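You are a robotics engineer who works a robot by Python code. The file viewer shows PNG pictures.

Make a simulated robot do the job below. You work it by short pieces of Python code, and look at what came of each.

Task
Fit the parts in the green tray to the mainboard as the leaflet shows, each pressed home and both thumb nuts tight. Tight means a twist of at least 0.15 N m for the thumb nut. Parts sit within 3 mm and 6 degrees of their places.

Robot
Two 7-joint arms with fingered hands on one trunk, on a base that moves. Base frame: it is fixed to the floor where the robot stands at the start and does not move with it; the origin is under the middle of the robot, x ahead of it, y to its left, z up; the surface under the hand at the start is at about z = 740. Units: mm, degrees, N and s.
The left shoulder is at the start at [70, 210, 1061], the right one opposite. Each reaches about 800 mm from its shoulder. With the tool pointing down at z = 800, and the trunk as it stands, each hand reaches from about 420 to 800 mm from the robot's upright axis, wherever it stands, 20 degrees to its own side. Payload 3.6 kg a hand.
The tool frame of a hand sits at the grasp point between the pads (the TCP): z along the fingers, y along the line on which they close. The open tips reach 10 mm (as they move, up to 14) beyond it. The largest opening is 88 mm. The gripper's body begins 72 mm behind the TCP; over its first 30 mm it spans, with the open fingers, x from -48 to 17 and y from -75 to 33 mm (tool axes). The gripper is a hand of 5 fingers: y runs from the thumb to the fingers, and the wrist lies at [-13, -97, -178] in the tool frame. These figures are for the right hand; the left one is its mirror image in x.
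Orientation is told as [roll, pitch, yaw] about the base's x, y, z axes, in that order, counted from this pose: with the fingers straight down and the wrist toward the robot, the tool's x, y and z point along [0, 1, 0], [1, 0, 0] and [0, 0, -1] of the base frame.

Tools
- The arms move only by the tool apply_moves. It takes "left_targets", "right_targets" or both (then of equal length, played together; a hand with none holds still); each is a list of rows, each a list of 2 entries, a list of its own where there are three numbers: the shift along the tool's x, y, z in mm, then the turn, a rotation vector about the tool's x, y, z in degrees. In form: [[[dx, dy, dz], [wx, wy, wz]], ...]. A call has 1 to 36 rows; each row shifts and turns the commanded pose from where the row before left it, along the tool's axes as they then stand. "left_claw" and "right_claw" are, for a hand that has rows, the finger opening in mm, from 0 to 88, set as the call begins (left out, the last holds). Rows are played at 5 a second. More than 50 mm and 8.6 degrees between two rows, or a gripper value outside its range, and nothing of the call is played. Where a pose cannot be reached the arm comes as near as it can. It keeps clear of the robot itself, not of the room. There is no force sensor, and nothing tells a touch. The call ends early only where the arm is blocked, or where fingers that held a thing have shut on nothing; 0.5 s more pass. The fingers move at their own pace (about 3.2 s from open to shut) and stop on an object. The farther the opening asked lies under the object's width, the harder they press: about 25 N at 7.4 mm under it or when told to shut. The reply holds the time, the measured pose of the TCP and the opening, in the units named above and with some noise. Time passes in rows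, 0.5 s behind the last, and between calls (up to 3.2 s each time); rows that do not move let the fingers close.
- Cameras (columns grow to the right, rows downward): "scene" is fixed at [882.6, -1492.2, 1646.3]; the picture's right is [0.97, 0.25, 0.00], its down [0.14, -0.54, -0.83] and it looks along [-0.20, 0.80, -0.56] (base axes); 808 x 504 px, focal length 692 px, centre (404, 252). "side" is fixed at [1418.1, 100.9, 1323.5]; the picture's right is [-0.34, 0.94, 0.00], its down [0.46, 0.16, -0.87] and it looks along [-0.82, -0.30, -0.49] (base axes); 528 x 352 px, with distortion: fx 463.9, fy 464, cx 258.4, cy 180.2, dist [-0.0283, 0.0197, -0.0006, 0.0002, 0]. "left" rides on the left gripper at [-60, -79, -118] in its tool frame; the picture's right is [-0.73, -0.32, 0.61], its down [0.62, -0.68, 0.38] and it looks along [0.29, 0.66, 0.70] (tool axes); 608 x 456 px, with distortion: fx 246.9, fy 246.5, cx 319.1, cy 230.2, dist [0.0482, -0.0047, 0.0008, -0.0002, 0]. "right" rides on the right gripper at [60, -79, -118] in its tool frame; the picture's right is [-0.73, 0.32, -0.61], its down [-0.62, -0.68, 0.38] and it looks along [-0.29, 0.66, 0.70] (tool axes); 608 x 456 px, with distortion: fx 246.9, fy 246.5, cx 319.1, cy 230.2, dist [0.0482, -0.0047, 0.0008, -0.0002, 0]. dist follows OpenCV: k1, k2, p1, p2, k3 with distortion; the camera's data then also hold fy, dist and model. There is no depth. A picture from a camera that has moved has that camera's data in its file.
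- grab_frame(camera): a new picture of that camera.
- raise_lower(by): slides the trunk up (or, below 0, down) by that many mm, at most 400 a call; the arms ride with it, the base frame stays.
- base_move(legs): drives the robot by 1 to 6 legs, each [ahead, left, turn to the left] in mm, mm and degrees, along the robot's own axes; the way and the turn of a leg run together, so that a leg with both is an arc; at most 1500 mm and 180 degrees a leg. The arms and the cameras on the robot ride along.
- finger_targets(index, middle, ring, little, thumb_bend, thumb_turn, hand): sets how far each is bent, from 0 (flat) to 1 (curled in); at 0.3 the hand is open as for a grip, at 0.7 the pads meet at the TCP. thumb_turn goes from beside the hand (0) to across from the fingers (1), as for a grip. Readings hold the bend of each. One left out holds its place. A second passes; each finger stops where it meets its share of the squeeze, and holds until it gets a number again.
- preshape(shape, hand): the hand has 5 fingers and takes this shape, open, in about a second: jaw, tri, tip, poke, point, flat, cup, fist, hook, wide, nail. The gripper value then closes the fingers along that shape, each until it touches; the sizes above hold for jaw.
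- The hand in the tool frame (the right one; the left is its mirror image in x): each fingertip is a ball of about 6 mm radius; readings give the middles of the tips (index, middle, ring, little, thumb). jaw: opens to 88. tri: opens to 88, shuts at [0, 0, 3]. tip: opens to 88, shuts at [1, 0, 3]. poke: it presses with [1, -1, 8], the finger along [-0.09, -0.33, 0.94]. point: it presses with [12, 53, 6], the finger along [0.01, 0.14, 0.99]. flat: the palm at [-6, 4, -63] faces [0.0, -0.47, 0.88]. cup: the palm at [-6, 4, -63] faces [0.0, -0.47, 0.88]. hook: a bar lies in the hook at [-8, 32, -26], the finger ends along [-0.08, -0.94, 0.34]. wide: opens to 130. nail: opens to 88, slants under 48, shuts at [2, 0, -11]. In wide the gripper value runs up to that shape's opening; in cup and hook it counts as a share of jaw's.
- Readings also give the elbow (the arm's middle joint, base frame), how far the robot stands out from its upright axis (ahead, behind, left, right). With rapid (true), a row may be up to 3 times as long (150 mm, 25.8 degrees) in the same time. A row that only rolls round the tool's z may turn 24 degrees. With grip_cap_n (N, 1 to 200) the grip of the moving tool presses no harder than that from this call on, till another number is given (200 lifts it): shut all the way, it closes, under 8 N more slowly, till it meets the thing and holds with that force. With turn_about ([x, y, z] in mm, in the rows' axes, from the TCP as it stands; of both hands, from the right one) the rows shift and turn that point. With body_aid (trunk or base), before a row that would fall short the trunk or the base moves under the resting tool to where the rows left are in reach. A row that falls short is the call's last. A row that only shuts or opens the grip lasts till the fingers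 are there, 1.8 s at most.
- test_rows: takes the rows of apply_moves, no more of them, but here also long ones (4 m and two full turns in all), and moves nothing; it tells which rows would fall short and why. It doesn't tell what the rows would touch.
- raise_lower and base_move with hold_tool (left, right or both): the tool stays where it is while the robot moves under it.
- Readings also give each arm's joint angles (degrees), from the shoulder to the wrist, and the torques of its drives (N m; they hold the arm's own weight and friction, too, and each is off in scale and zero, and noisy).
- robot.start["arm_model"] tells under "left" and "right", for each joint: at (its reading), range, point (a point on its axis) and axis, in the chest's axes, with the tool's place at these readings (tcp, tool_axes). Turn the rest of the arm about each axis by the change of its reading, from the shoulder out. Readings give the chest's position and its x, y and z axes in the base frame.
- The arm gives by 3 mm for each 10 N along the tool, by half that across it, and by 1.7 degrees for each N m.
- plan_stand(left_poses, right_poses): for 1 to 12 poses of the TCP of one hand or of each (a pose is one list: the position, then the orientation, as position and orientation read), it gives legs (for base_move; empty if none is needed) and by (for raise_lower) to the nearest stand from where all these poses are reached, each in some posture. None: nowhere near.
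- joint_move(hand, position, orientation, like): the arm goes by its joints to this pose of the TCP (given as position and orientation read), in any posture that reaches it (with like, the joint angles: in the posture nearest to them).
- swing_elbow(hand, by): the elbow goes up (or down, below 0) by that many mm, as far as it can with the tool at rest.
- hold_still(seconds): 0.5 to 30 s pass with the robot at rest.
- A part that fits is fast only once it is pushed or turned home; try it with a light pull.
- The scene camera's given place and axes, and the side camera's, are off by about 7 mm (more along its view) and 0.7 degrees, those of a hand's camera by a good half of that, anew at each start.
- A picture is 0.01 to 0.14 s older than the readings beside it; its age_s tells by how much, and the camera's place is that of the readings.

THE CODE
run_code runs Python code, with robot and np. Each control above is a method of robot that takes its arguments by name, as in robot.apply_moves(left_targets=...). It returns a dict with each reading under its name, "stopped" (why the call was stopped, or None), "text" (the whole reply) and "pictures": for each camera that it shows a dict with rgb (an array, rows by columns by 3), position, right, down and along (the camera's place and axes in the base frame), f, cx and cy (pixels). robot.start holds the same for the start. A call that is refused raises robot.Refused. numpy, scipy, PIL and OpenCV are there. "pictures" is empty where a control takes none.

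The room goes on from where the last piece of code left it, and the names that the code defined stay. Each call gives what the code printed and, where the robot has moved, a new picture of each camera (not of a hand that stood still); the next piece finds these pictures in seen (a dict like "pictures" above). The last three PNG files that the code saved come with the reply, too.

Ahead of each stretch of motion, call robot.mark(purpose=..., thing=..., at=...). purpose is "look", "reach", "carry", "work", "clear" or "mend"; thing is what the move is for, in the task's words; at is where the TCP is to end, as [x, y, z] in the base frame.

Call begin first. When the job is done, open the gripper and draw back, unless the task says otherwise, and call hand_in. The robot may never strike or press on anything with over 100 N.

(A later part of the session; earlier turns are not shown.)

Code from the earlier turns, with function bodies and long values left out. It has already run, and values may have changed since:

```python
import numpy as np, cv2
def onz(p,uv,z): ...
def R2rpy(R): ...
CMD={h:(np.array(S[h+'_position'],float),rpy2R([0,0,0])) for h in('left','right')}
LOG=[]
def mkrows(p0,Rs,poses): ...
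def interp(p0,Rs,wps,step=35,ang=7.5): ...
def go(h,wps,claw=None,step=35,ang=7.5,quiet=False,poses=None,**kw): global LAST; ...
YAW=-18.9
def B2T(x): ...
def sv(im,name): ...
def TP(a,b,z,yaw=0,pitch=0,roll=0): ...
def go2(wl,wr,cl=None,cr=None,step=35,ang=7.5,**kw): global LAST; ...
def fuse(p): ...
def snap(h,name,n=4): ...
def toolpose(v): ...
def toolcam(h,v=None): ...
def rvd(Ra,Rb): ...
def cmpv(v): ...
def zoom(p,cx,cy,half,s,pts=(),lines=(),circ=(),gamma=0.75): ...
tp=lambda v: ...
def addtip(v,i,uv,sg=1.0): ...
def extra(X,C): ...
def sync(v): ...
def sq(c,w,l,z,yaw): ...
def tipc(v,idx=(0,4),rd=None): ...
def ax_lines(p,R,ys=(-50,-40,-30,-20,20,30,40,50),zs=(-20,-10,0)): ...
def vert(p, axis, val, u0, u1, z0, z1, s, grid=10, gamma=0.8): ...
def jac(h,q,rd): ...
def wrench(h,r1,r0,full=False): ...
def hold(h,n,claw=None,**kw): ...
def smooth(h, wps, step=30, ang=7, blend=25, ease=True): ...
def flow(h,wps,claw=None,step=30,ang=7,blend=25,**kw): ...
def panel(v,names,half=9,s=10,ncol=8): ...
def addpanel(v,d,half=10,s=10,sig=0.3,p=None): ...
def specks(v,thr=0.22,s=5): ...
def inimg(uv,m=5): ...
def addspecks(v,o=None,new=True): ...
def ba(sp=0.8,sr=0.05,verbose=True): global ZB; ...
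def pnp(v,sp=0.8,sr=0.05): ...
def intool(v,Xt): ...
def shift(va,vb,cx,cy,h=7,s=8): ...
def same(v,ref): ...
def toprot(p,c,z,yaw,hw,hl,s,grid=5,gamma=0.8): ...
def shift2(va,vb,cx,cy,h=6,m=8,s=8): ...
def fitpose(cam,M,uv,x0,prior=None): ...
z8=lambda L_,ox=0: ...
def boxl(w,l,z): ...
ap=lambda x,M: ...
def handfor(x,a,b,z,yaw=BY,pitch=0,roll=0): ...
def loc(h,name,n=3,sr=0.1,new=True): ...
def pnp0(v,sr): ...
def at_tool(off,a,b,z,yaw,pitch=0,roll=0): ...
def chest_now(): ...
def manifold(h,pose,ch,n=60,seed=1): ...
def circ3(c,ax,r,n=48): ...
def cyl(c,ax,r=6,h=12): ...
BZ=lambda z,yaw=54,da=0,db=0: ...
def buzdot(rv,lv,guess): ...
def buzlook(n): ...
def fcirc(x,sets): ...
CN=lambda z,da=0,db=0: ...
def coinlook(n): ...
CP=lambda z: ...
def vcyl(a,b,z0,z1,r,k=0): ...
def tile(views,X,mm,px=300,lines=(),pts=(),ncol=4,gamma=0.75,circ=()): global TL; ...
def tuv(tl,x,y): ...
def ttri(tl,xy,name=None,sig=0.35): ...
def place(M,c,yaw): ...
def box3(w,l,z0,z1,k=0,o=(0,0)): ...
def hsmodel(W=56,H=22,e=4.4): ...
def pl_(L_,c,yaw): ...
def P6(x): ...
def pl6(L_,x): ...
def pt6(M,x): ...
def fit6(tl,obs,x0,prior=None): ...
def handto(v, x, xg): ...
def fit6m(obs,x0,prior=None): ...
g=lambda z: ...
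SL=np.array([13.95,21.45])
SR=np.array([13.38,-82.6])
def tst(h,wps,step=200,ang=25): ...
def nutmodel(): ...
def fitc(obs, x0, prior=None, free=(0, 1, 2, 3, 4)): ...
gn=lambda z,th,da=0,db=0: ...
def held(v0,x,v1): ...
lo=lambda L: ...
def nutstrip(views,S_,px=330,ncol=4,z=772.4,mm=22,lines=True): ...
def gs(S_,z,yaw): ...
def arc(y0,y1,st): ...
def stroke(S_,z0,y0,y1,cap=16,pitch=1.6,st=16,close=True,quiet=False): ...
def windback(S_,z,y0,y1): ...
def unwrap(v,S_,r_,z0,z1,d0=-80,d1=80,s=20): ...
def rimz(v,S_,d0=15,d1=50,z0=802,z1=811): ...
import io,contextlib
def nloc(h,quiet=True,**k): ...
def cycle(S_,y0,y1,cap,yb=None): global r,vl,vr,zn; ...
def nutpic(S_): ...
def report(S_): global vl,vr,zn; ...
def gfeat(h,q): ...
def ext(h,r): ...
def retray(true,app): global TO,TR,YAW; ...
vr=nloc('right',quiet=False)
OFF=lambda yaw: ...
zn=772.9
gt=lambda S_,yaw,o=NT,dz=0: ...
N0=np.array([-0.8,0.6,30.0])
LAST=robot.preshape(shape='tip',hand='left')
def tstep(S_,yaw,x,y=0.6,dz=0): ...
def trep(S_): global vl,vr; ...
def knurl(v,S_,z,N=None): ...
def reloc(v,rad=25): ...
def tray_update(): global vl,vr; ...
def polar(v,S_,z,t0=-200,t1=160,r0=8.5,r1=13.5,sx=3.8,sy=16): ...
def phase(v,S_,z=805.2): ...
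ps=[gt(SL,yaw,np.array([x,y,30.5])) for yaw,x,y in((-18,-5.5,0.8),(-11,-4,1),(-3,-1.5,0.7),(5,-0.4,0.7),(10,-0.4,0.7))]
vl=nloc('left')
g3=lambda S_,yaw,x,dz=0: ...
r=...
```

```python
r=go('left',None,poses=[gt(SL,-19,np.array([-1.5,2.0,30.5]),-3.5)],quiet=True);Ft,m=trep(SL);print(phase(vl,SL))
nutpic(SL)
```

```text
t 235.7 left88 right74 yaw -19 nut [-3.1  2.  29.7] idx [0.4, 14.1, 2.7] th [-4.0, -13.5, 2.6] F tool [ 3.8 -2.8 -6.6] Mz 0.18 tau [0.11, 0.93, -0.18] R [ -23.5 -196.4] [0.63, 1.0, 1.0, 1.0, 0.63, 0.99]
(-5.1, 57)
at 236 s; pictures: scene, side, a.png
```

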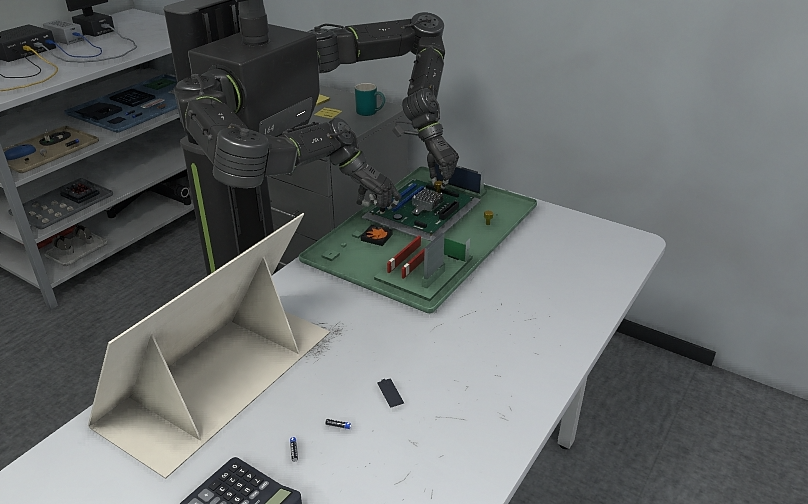

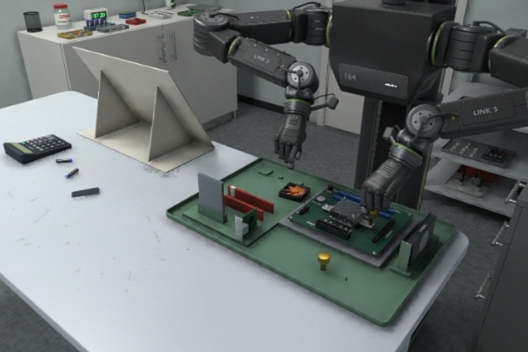

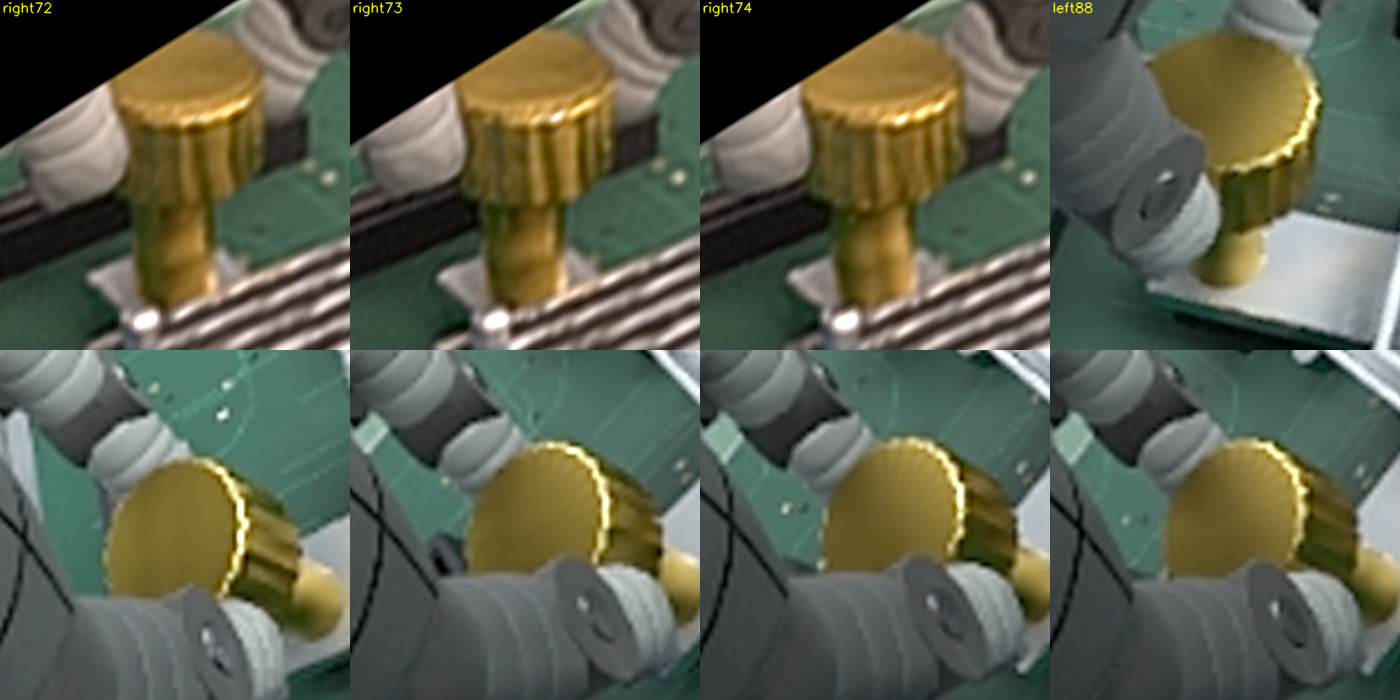

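```python
r=go('left',None,poses=[gt(SL,-25,np.array([-1.0,2.2,30.5]),-5)],quiet=True);Ft,m=trep(SL);print(phase(vl,SL))
nutpic(SL)
```

```text
t 236.4 left89 right75 yaw -25 nut [-2.9  1.9 29.2] idx [0.4, 14.1, 2.7] th [-1.8, -12.6, 1.8] F tool [ 3.8 -4.1 -9.9] Mz 0.23 tau [0.43, 0.9, -0.23] R [ -23.8 -196.5] [0.63, 1.0, 1.0, 1.0, 0.63, 1.0]
(3.8, 56)
at 236 s; pictures: scene, left, side, a.png
```

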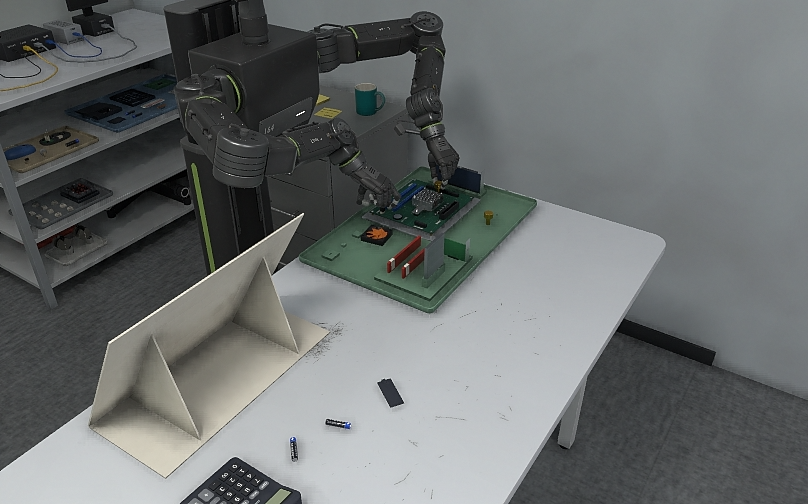

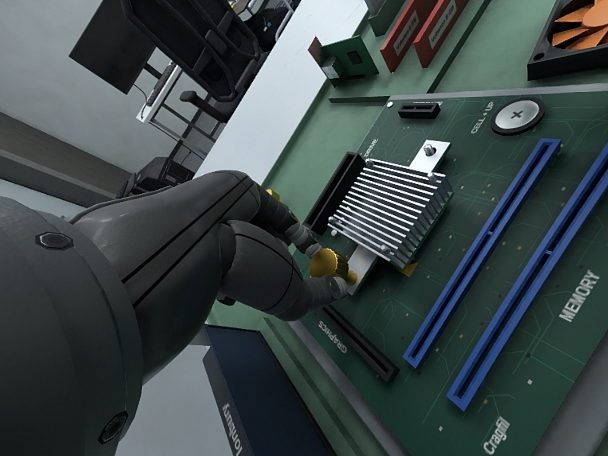

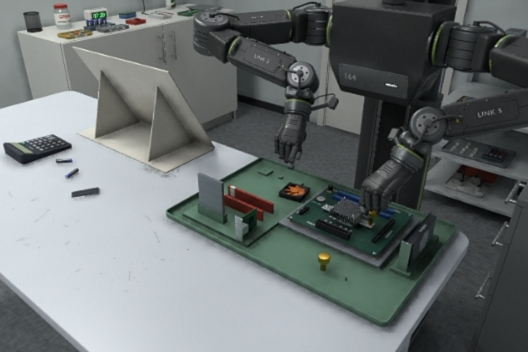

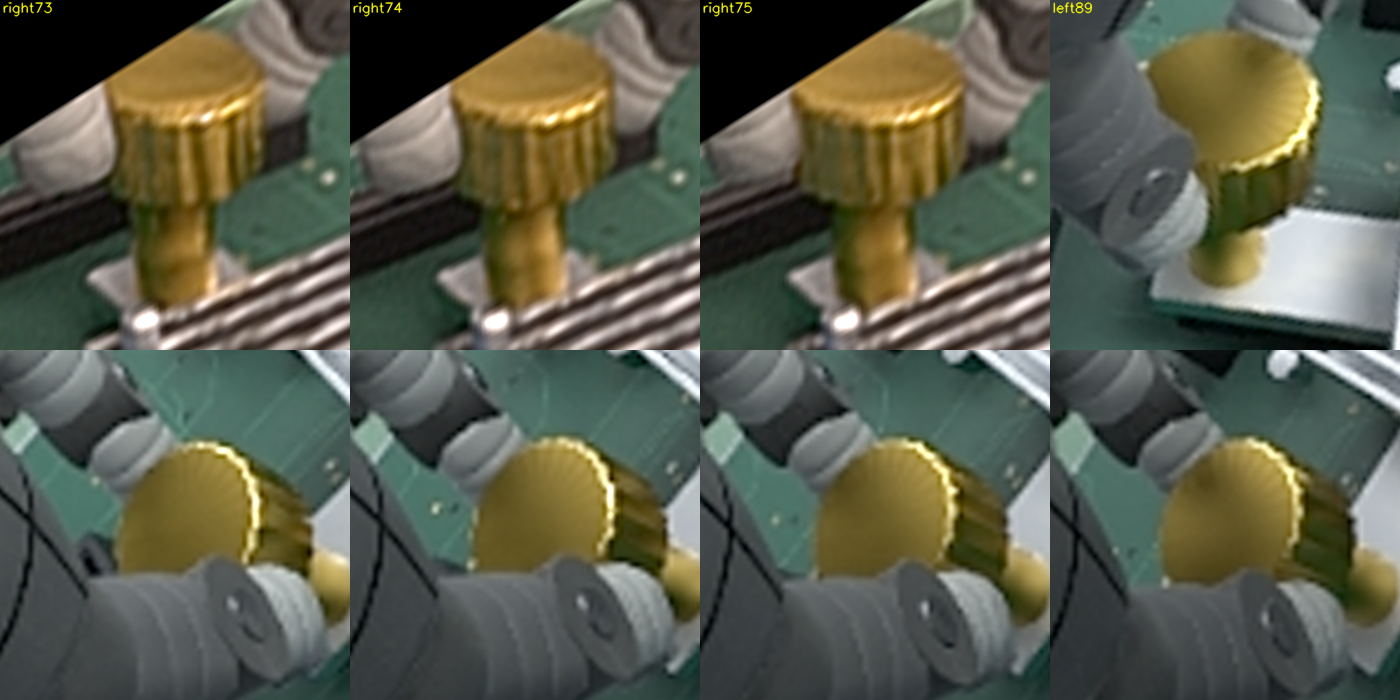

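```python
robot.mark(purpose='clear',thing='thumb nut',at=gt(SL,-25,N0,25)[0].round(0).tolist())
r=go('left',None,poses=[gt(SL,-25,np.array([-2.0,1.5,30.5]),-2.5),gt(SL,-25,np.array([-1.5,1.0,30.5]),-1),gt(SL,-25,N0,6),gt(SL,-25,N0,18),gt(SL,-25,N0,27)],claw=40,grip_cap_n=200,quiet=True);trep(SL);print(phase(vl,SL),rimz(vr,SL))
nutpic(SL)
for y0,y1 in((150,-60),(130,-80),(110,-100)):
    ps=tst('right',[TP(60,-120,850,40),TP(169,4,815,60),TP(169,4,772,60),TP(169,4,830,60),TP(*SR,830,y0),TP(*SR,806,y0)]+[TP(*SR,803,y) for y in np.linspace(y0,y1,4)[1:]]+[TP(*SR,803,y) for y in np.linspace(y1,y0,4)[1:]])
    print([int(round((R2rpy(R)[2]-YAW+180)%360-180)) for p,R in ps])
```

```text
t 237.9 left90 right76 yaw -25 nut [-0.7  1.2 57.4] idx [0.3, 25.9, 2.5] th [0.6, -27.9, 2.4] F tool [-0.   0.5 -0.2] Mz -0.01 tau [-0.21, 0.29, -0.12] R [ -23.6 -197. ] [0.51, 0.93, 0.95, 0.97, 0.52, 1.0]
(6.1, 68) 805.45
27 rows: right hand would fall short: row 13, 14, 15, 16, 17, 18, 19, 20, 21, 22, 23 (row 13: joint 3, 5 at its end (1 is at the shoulder); short by 1.0 mm and 7.0 degrees; another posture of the arm reaches the last pose; with body_aid the robot looks for a place from which the rows are in reach)
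[40, 60, 60, 60, 82, 105, 128, 150, 150, 127, 103, 80, 57, 33, 10, -13, -37, -60, -37, -13, 10, 33, 57, 80, 103, 127, 150]
26 rows: right hand would fall short: row 16, 17, 18, 19 (row 16: the arm would meet the other arm; short by 0.0 mm and 24.0 degrees; another posture of the arm reaches the last pose; with body_aid the robot looks for a place from which the rows are in reach)
[40, 60, 60, 60, 83, 107, 130, 130, 107, 83, 60, 37, 13, -10, -33, -57, -80, -57, -33, -10, 13, 37, 60, 83, 107, 130]
25 rows: right hand would fall short: row 14, 15, 16, 17, 18, 19 (row 14: the arm would meet the other arm; short by 0.0 mm and 20.0 degrees; another posture of the arm reaches the last pose; with body_aid the robot looks for a place from which the rows are in reach)
[40, 60, 60, 60, 85, 110, 110, 87, 63, 40, 17, -7, -30, -53, -77, -100, -77, -53, -30, -7, 17, 40, 63, 87, 110]
at 238 s; pictures: scene, left, side, a.png
```

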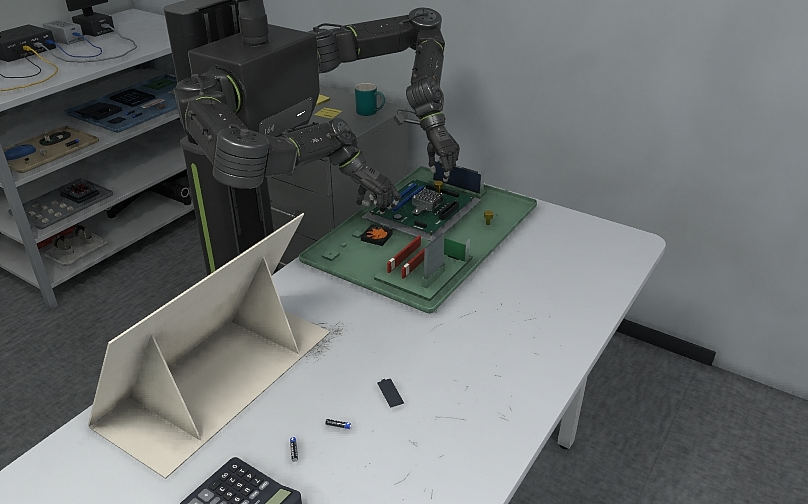

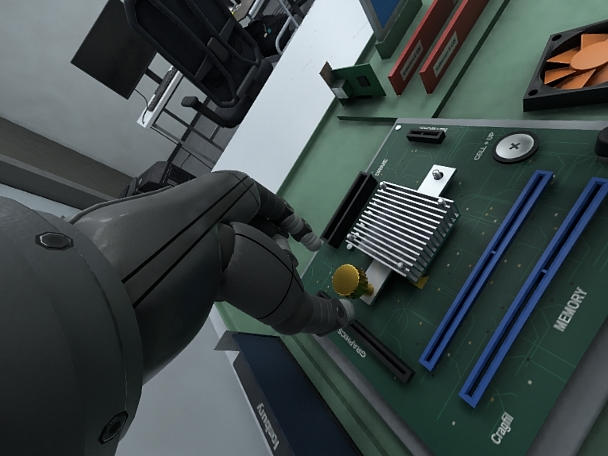

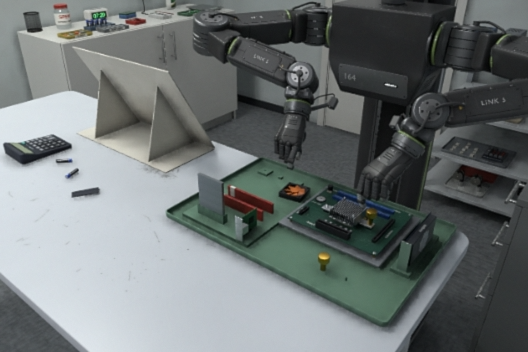

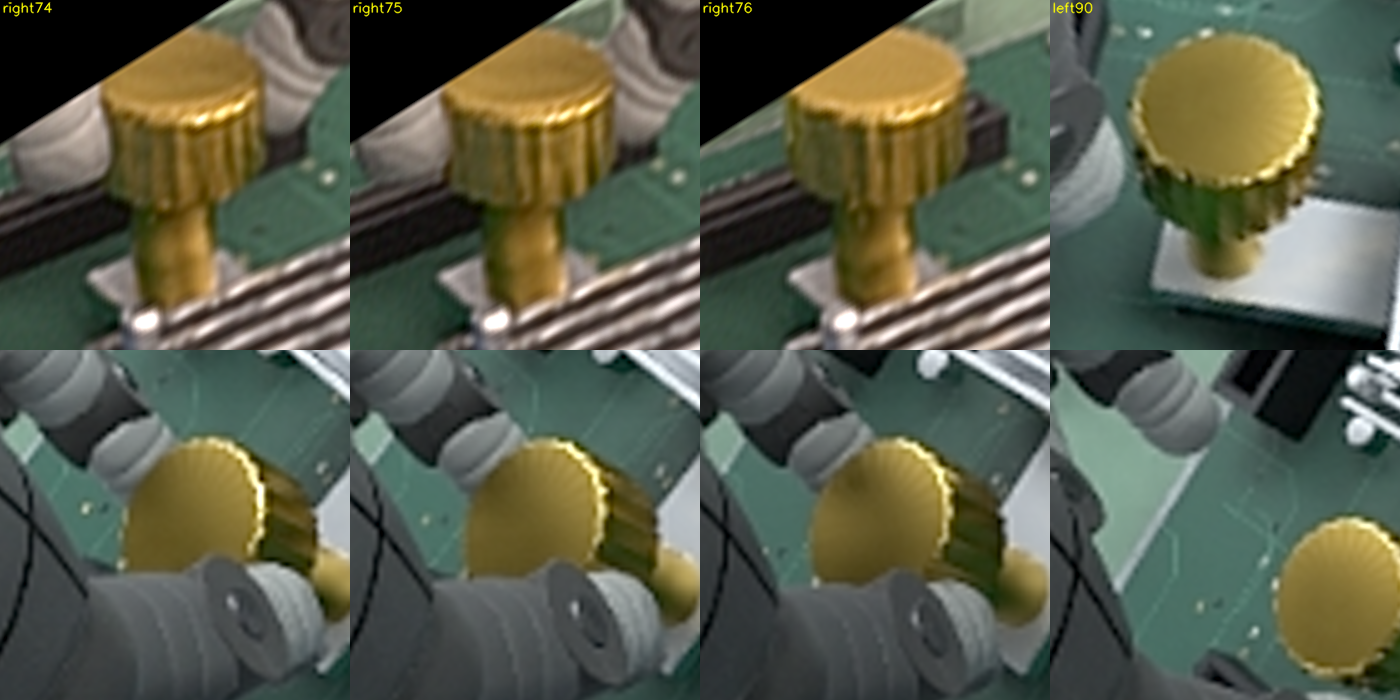

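```python
def tst2(wl,wr,n=None):
    pl=interp(*CMD['left'],wl,step=200,ang=25);pr=interp(*CMD['right'],wr,step=200,ang=25);n=max(len(pl),len(pr));pl+=[pl[-1]]*(n-len(pl));pr+=[pr[-1]]*(n-len(pr))
    r=robot.test_rows(left_targets=mkrows(*CMD['left'],pl),right_targets=mkrows(*CMD['right'],pr));print(n,'rows:',' / '.join(x for x in r['text'].split('\n') if 'fingertips' not in x)[:500]);return pl
sync(vl);sync(vr)
for wr in ([CMD['right']],[TP(-45,-270,835,25)],[TP(-50,-300,835,30)]):
  for y0,y1 in((45,-150),(65,-150)):
    ps=tst2([TP(169,4,815,30),TP(169,4,772,30),TP(169,4,830,30),TP(*SR,830,y0),TP(*SR,806,y0)]+[TP(*SR,803,y) for y in np.linspace(y0,y1,4)[1:]]+[TP(*SR,803,y) for y in np.linspace(y1,y0,4)[1:]],wr)
  print([int(round((R2rpy(R)[2]-YAW+180)%360-180)) for p,R in ps])
```

```text
25 rows: every row is in reach
26 rows: every row is in reach
[-7, 12, 30, 30, 30, 48, 65, 65, 41, 17, -7, -31, -54, -78, -102, -126, -150, -126, -102, -78, -54, -31, -7, 17, 41, 65]
25 rows: every row is in reach
26 rows: every row is in reach
[-7, 12, 30, 30, 30, 48, 65, 65, 41, 17, -7, -31, -54, -78, -102, -126, -150, -126, -102, -78, -54, -31, -7, 17, 41, 65]
25 rows: every row is in reach
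26 rows: every row is in reach
[-7, 12, 30, 30, 30, 48, 65, 65, 41, 17, -7, -31, -54, -78, -102, -126, -150, -126, -102, -78, -54, -31, -7, 17, 41, 65]
at 238 s; pictures: scene, side
```

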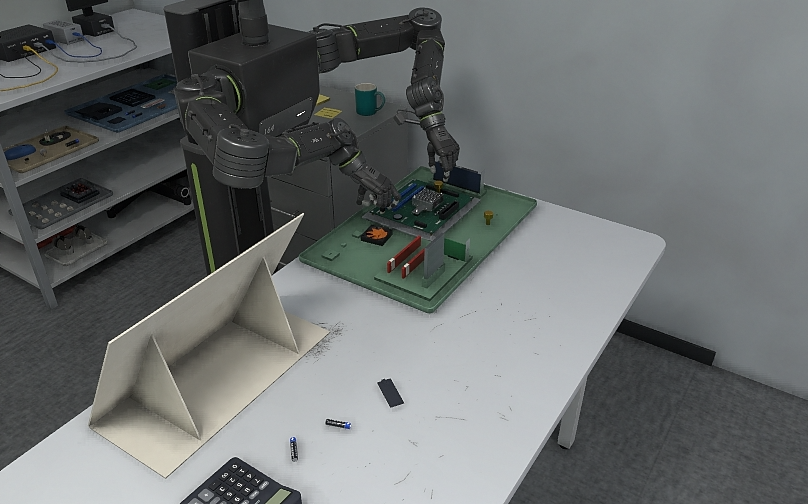

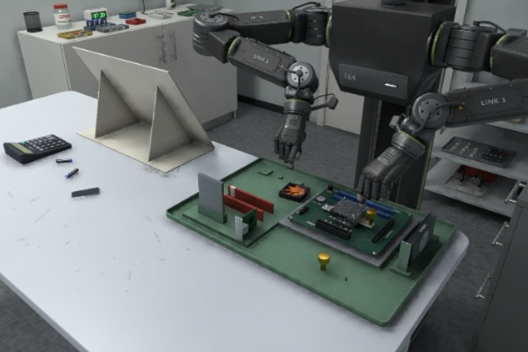

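```python
def both(pl,pr,cl=None,cr=None,**kw):
    global LAST
    n=max(len(pl),len(pr));pl=pl+[pl[-1]]*(n-len(pl));pr=pr+[pr[-1]]*(n-len(pr));assert n<=36
    a=dict(left_targets=mkrows(*CMD['left'],pl),right_targets=mkrows(*CMD['right'],pr))
    if cl is not None:a['left_claw']=cl
    if cr is not None:a['right_claw']=cr
    r=robot.apply_moves(**a,**kw);CMD['left']=pl[-1];CMD['right']=pr[-1];LAST=r;LOG.append(('both',dict(CMD),r))
    if r['stopped'] or 'short' in r['text']: print(r['text'])
    return r
N2=np.array([168.9,4.1]);NO=np.array([0.1,1.9,0])
wps=[at_tool(NO,90,14,832,5),at_tool(NO,*N2,812,30),at_tool(NO,*N2,772,30)]
robot.mark(purpose='reach',thing='thumb nut',at=wps[-1][0].round(0).tolist())
LAST=robot.preshape(shape='tri',hand='left')
r=both(smooth('left',wps,step=26,blend=16),smooth('right',[TP(-50,-300,835,35)],step=22),cl=36)
vl=nloc('left');vr=nloc('right');RTRUE=toolpose(vr)
L_=pl6(nutmodel(),[*N2,742.1,0,0,0])
sv(tile([vl,vr],[*N2,762],36,px=500,ncol=2,lines=L_,circ=tipc(vl,(0,1,4))),'a.png');TA=TL
```

```text
few specks 0 | tool [168.47   2.83 772.42] cmd- [-1.17  0.23 -0.42]
right77 pnp n 16 rms px 0.09 | tool [ -50.43 -300.64  834.77] cmd- [0.43 0.64 0.23]
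at 242 s; pictures: scene, right, left, side, a.png
```

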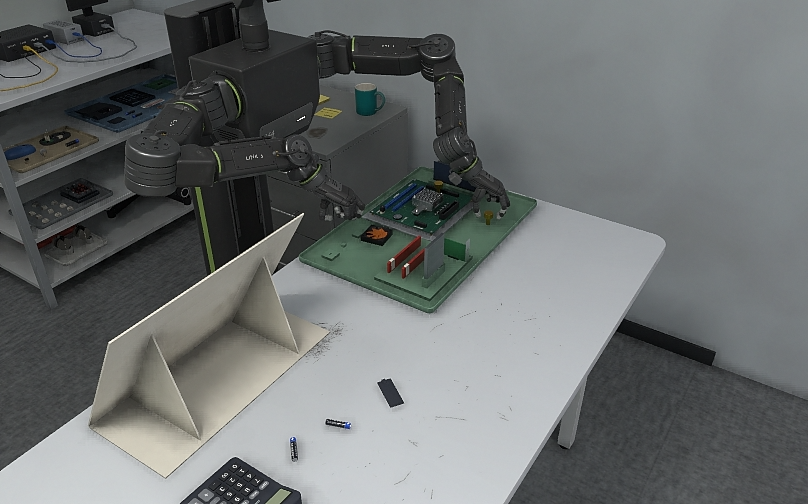

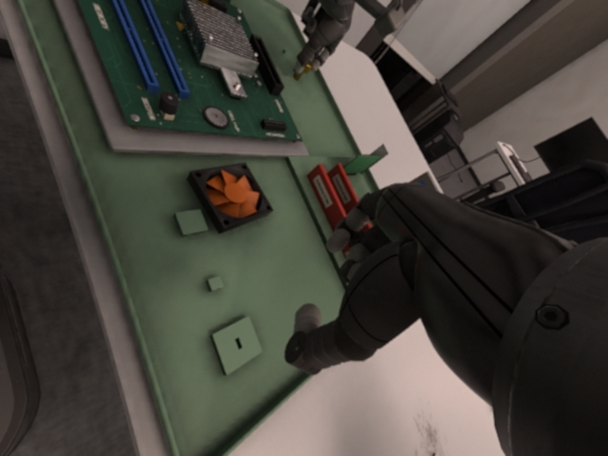

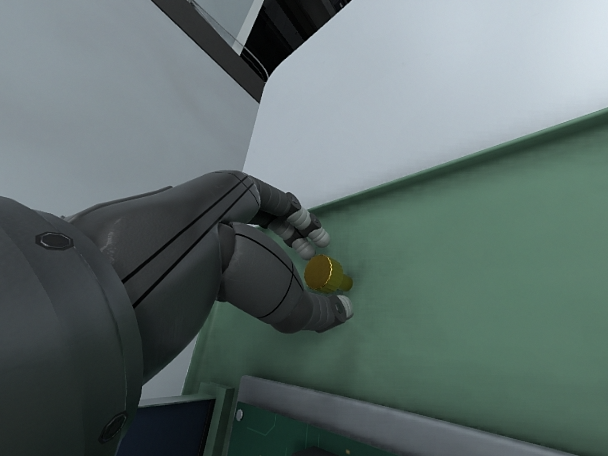

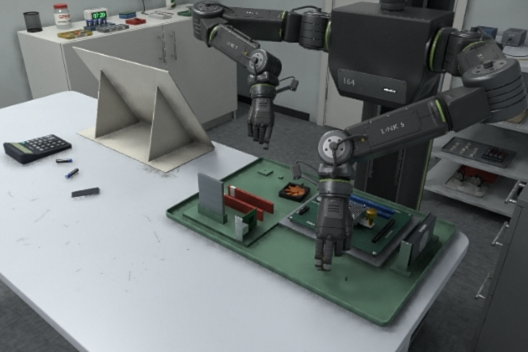

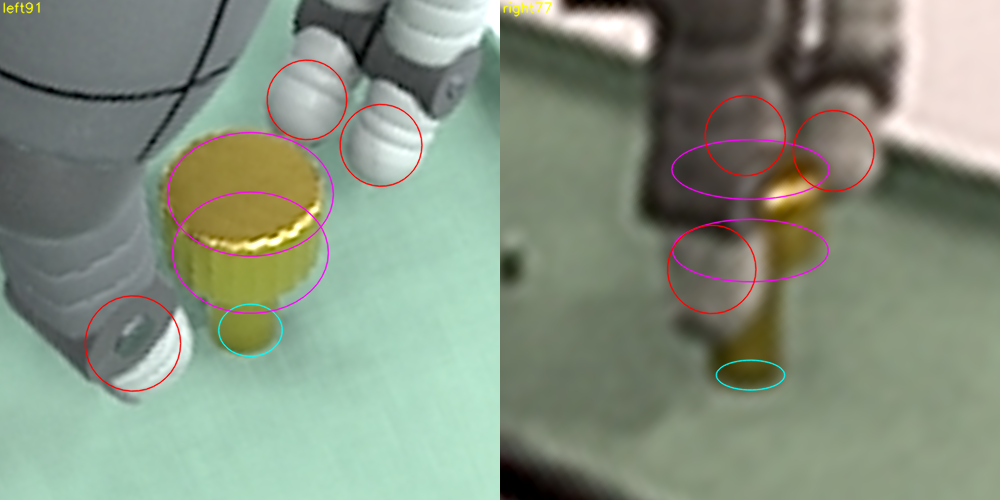

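```python
v,c,uv=tuv(TA,241,191);X=B2T(onz(c,uv,774.7));print(X,intool(vl,X))
d=intool(vl,X)-[0.1,2.1,0];d[2]=0;print(d)
p,R=CMD['left']
r=go('left',None,claw=14,poses=[(p+R@d,R)]*6,grip_cap_n=14,quiet=True);print(r['left_finger_gap'],r['left_fingertips'])
NB=np.array([0,1.5,29.7]);p,R=CMD['left']
wps=[(p+[0,0,40],R),at_tool(NB,135,-50,795,40),at_tool(NB,70,-90,800,52),at_tool(NB,*SR,798,62),at_tool(NB,*SR,783,62)]
robot.mark(purpose='carry',thing='thumb nut',at=at_tool(NB,*SR,776,62)[0].round(0).tolist())
if r['left_finger_gap']>13.5:
    r=flow('left',wps,step=26,blend=14,quiet=True)
vl=nloc('left');vr=nloc('right')
L_=pl6(nutmodel(),[*SR,783,0,0,0])
sv(np.vstack([tile([vl,vr],[*SR,796],30,px=600,ncol=2,lines=L_),tile([vl,vr],[*SR,796],30,px=600,ncol=2)]),'a.png');TA=TL
```

```text
[167.79   4.61 774.7 ] [ 1.89  0.29 -2.27]
[ 1.79 -1.81  0.  ]
16.3 [[-7.4, 13.7, 3.5], [7.7, 13.2, 3.0], [20.6, -5.9, -52.1], [30.0, -7.1, -57.4], [-0.5, -14.4, 1.5]]
left92 pnp n 20 rms px 0.08 | tool [ 14.61 -84.57 812.25] cmd- [-1.94  0.65  0.45]
right78 pnp n 16 rms px 0.08 | tool [ -50.63 -300.35  834.26] cmd- [0.63 0.35 0.74]
at 248 s; pictures: scene, left, side, a.png
```

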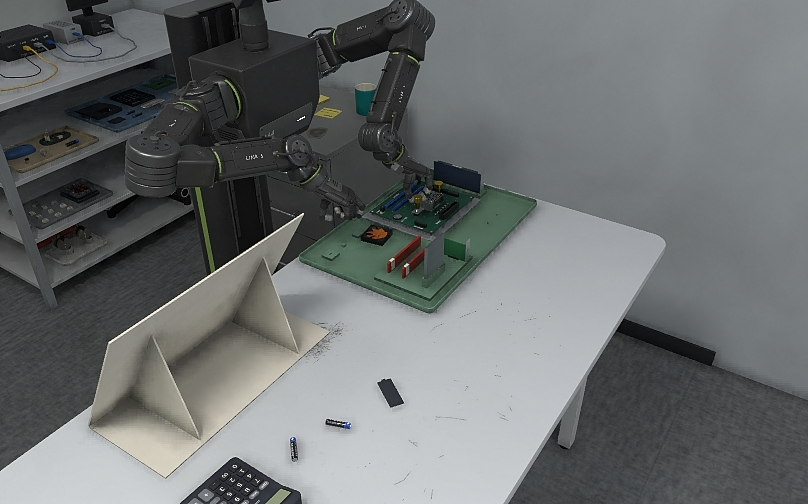

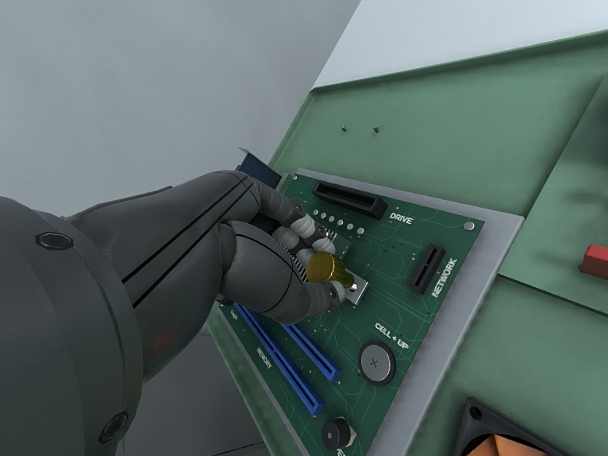

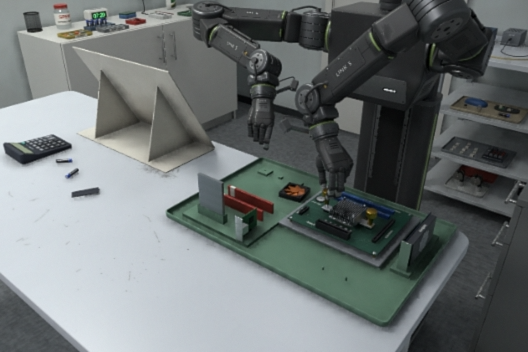

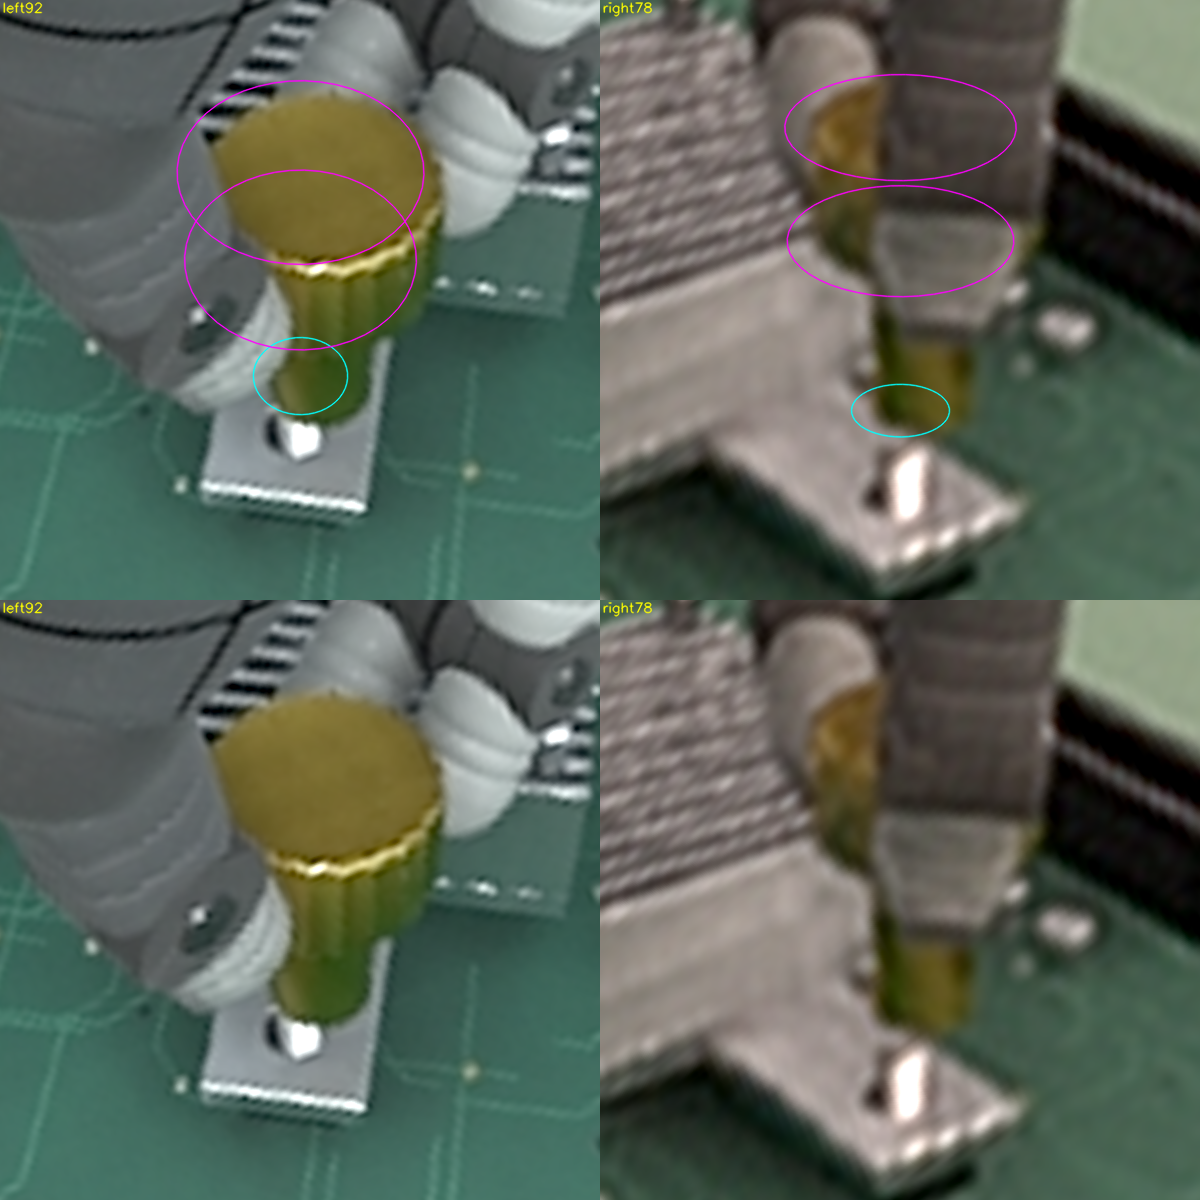

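```python
lo=lambda L:[(x,y-600) for x,y in L]
xn=fitc([(TA,32.6,10.6,lo([(215,745),(250,715),(290,698),(330,694),(370,703),(410,728),(433,765),(420,825),(390,850),(340,868),(300,867),(270,860),(815,735),(835,700),(870,686)])),
 (TA,20.5,11.1,lo([(320,958),(360,950),(400,930),(425,900),(818,840),(850,868),(1035,850)])),
 (TA,0,5,lo([(274,990),(290,1014),(320,1024),(350,1015),(368,992),(879,1010),(895,1025),(925,1031),(955,1026),(970,1010)]))],[*SR,782.6,0,0,0],prior=[5,5,0.3,10,10,10])
VN=vl;xn0=xn.copy();sync(vl);r0=LAST
gn=lambda z,th,da=0,db=0:handto(VN,xn0,[SR[0]+da,SR[1]+db,z,0,0,th])
if np.abs(xn[3:5]).max()<4:
    r=go('left',None,poses=[gn(781.5,0),gn(780.5,0)],quiet=True)
    vl=nloc('left');vr=nloc('right');x=held(VN,xn0,vl);print(x)
    sv(np.vstack([tile([vl,vr],[*SR,792],28,px=560,ncol=2,lines=pl6(nutmodel(),x)+vcyl(*SR,772.4,778,2.6,2)),tile([vl,vr],[*SR,792],28,px=560,ncol=2)]),'a.png');TA=TL
```

```text
pose [ 15.81 -83.78 783.22   0.06  -0.78   0.  ] +- [0.1  0.15 0.12 0.27 0.25] res mm [-0.1 -0.3 -0.1  0.1 -0.1 -0.2 -0.2 -0.2 -0.2 -0.1 -0.2 -0.2  0.2 -0.5
 -0.6  0.1 -0.1 -0.2 -0.3 -0.5 -0.6  0.3  0.  -0.1 -0.1 -0.2 -0.  -0.1
 -0.1 -0.1 -0.1 -0.4]
left93 pnp n 20 rms px 0.15 | tool [ 12.59 -83.26 809.5 ] cmd- [-0.01 -0.11  0.05]
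right79 pnp n 15 rms px 0.08 | tool [ -50.7  -300.39  834.3 ] cmd- [0.7  0.39 0.7 ]
[ 13.54 -82.58 780.45  -0.16  -0.3   -0.04]
at 249 s; pictures: scene, side, a.png
```

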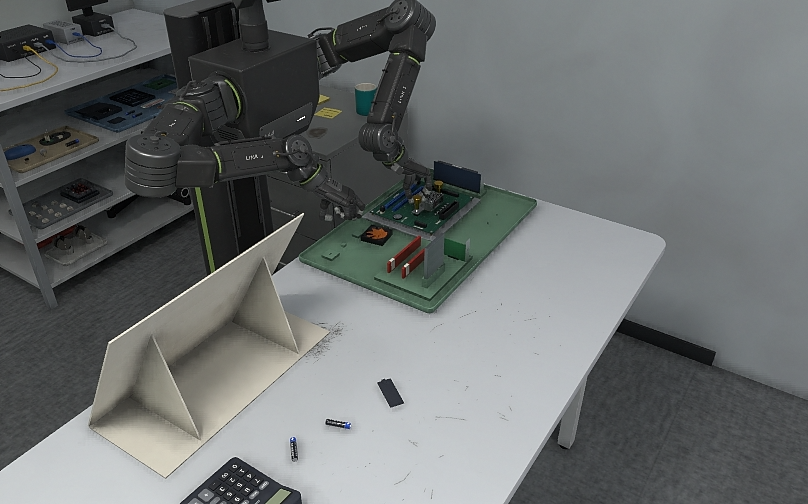

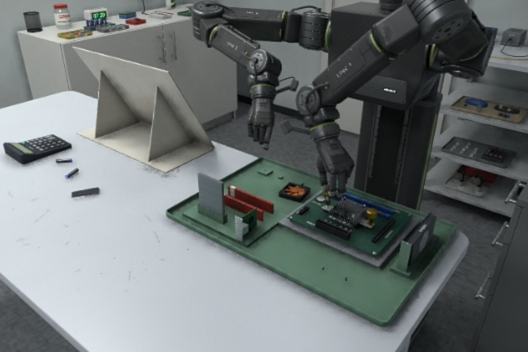

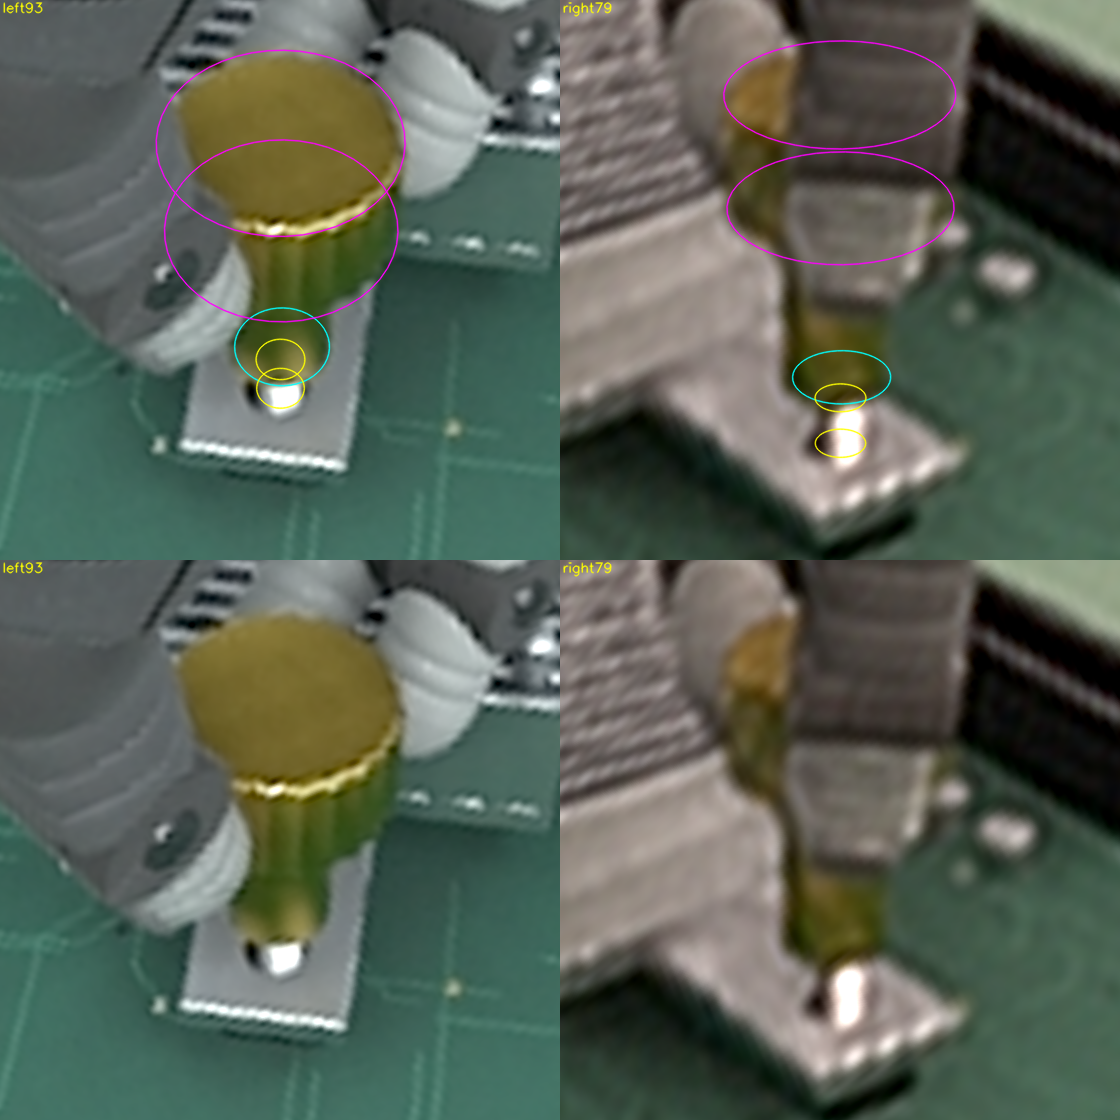

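```python
OFF=lambda yaw:np.array([np.interp(yaw,[-160,-90,-40,10,62],[0.4,1.0,0.9,0.6,0.0]),np.interp(yaw,[-160,-90,-40,10,62],[-1.6,-1.2,-0.8,0.3,0.0])])
NG=np.array([-0.2,1.3,29.2]);print(intool(vl,x[:3]))
robot.mark(purpose='work',thing='thumb nut',at=gs(SR,772.9,-150)[0].round(0).tolist())
ys=np.r_[58,50,40,28,14,0,-15,-30,-40]
ps=[gn(779.3,0),gn(778,0),gn(776.5,0),gs(SR,775.3,62)]+[gs(SR,np.interp(62-y,[0,20,100],[775.0,774.3,773.9]),y) for y in ys]
r=go('left',None,poses=ps,quiet=True);zn=775.7
vl=nloc('left');vr=nloc('right');print(rimz(vr,SR,-20,40),rimz(vl,SR,0,45),intool(vl,[*SR,zn]),ext('left',r))
sv(np.vstack([nutstrip([vl,vr],SR,px=450,z=775.7,ncol=2),nutstrip([vl,vr],SR,px=450,lines=False,ncol=2)]),'a.png')
```

```text
[-0.68  1.25 29.04]
left94 pnp n 22 rms px 0.08 | tool [ 12.43 -81.21 804.66] cmd- [ 0.98 -1.2  -1.56]
right80 pnp n 14 rms px 0.09 | tool [ -51.   -299.82  834.38] cmd- [ 1.   -0.18  0.62]
808.75 810.2 [-0.58  1.59 28.95] [-2.24  0.58  4.52 -0.    0.    0.1 ]
at 252 s; pictures: scene, left, side, a.png
```

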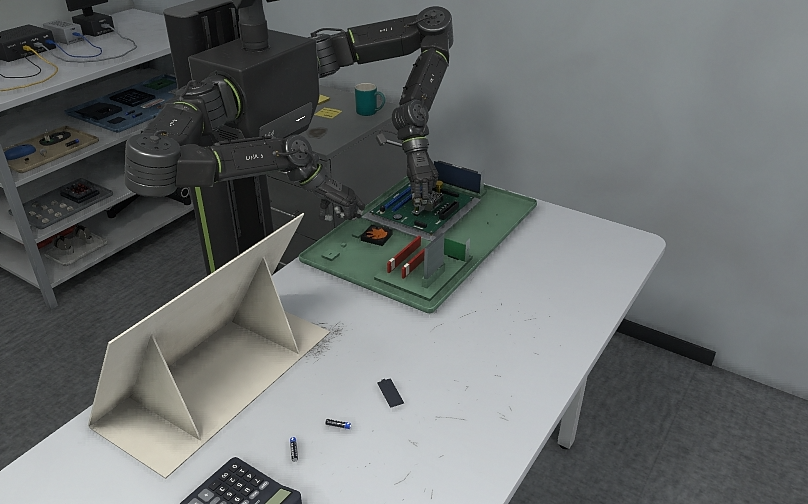

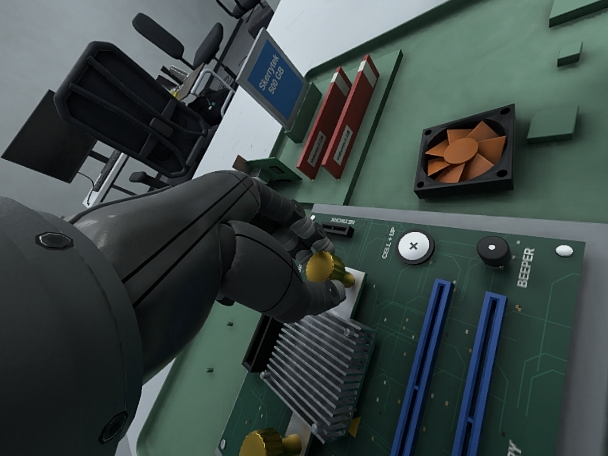

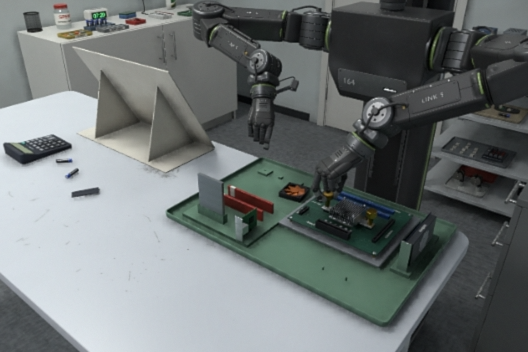

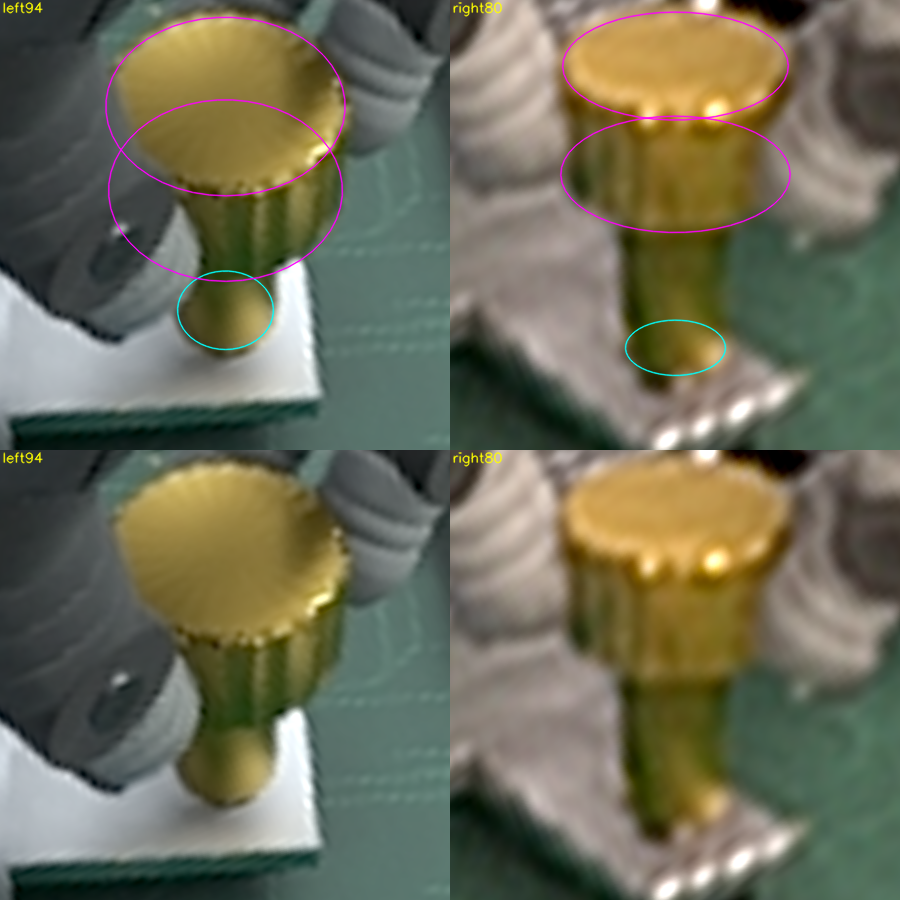

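```python
print('first nut',[rimz('left%d'%k,SL,10,55) for k in(47,49,50,51,52,53,56,59)])
r=stroke(SR,774.9,-40,-150,cap=14,pitch=0.8,st=17,close=False,quiet=True);TOT=212
def rep2(S_):
    global vl,vr
    with contextlib.redirect_stdout(io.StringIO()): vl=nloc('left');vr=nloc('right')
    r=LAST;print('t',r['t'],vl,vr,'total',TOT,'rim R',rimz(vr,S_,15,45),'L',rimz(vl,S_,10,55),'nut',intool(vl,[*S_,zn]).round(1),'th',r['left_fingertips'][4],ext('left',r),B2T(toolpose(vr)[0]).round(1),r['left_joint angles'][5])
rep2(SR);NG=np.array([0,1.5,29.5])
for i in range(4):
    zn=776.0-0.78*TOT/360
    if LAST['stopped'] or LAST['left_fingertips'][4][0]<-2.5:break
    r=windback(SR,zn+0.3,-150,65)
    if r['stopped']:break
    r=stroke(SR,zn,65,-150,cap=16,pitch=0.8,st=19,quiet=True);TOT+=215;zn=776.0-0.78*TOT/360;rep2(SR)
nutpic(SR)
```

```text
first nut [808.2, 807.45, 807.25, 806.85, 808.75, 805.75, 805.55, 805.0]
t 254.4 left95 right81 total 212 rim R 808.25 L 807.7 nut [-0.1  1.8 28.4] th [0.1, -13.8, 1.9] [-0.47 -2.07  0.4   0.   -0.    0.1 ] [ -50.8 -300.5  834. ] -79.4
t 262.6 left96 right82 total 427 rim R 807.75 L 807.55 nut [ 0.4  2.4 29.2] th [0.7, -13.4, 2.1] [-1.1  -0.02 -3.36  0.01 -0.01  0.08] [ -50.7 -299.8  834.4] -78.1
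t 271.0 left97 right83 total 642 rim R 807.25 L 806.8 nut [ 0.6  2.2 29.7] th [0.2, -14.3, 1.8] [-1.4  -0.24 -1.5   0.   -0.    0.05] [ -51.  -299.8  834.5] -78.8
t 279.6 left98 right84 total 857 rim R 806.75 L 806.45 nut [-0.2  1.9 30. ] th [0.1, -14.2, 2.2] [ 0.97 -2.84 -1.89  0.   -0.    0.06] [ -50.6 -300.2  834.1] -78.4
t 288.2 left99 right85 total 1072 rim R 806.35 L 806.2 nut [-0.3  2.3 30.3] th [0.9, -13.8, 2.1] [ 1.3  -4.66 -1.89 -0.    0.    0.11] [ -50.7 -300.6  834.6] -78.6
at 288 s; pictures: scene, left, side, a.png
```

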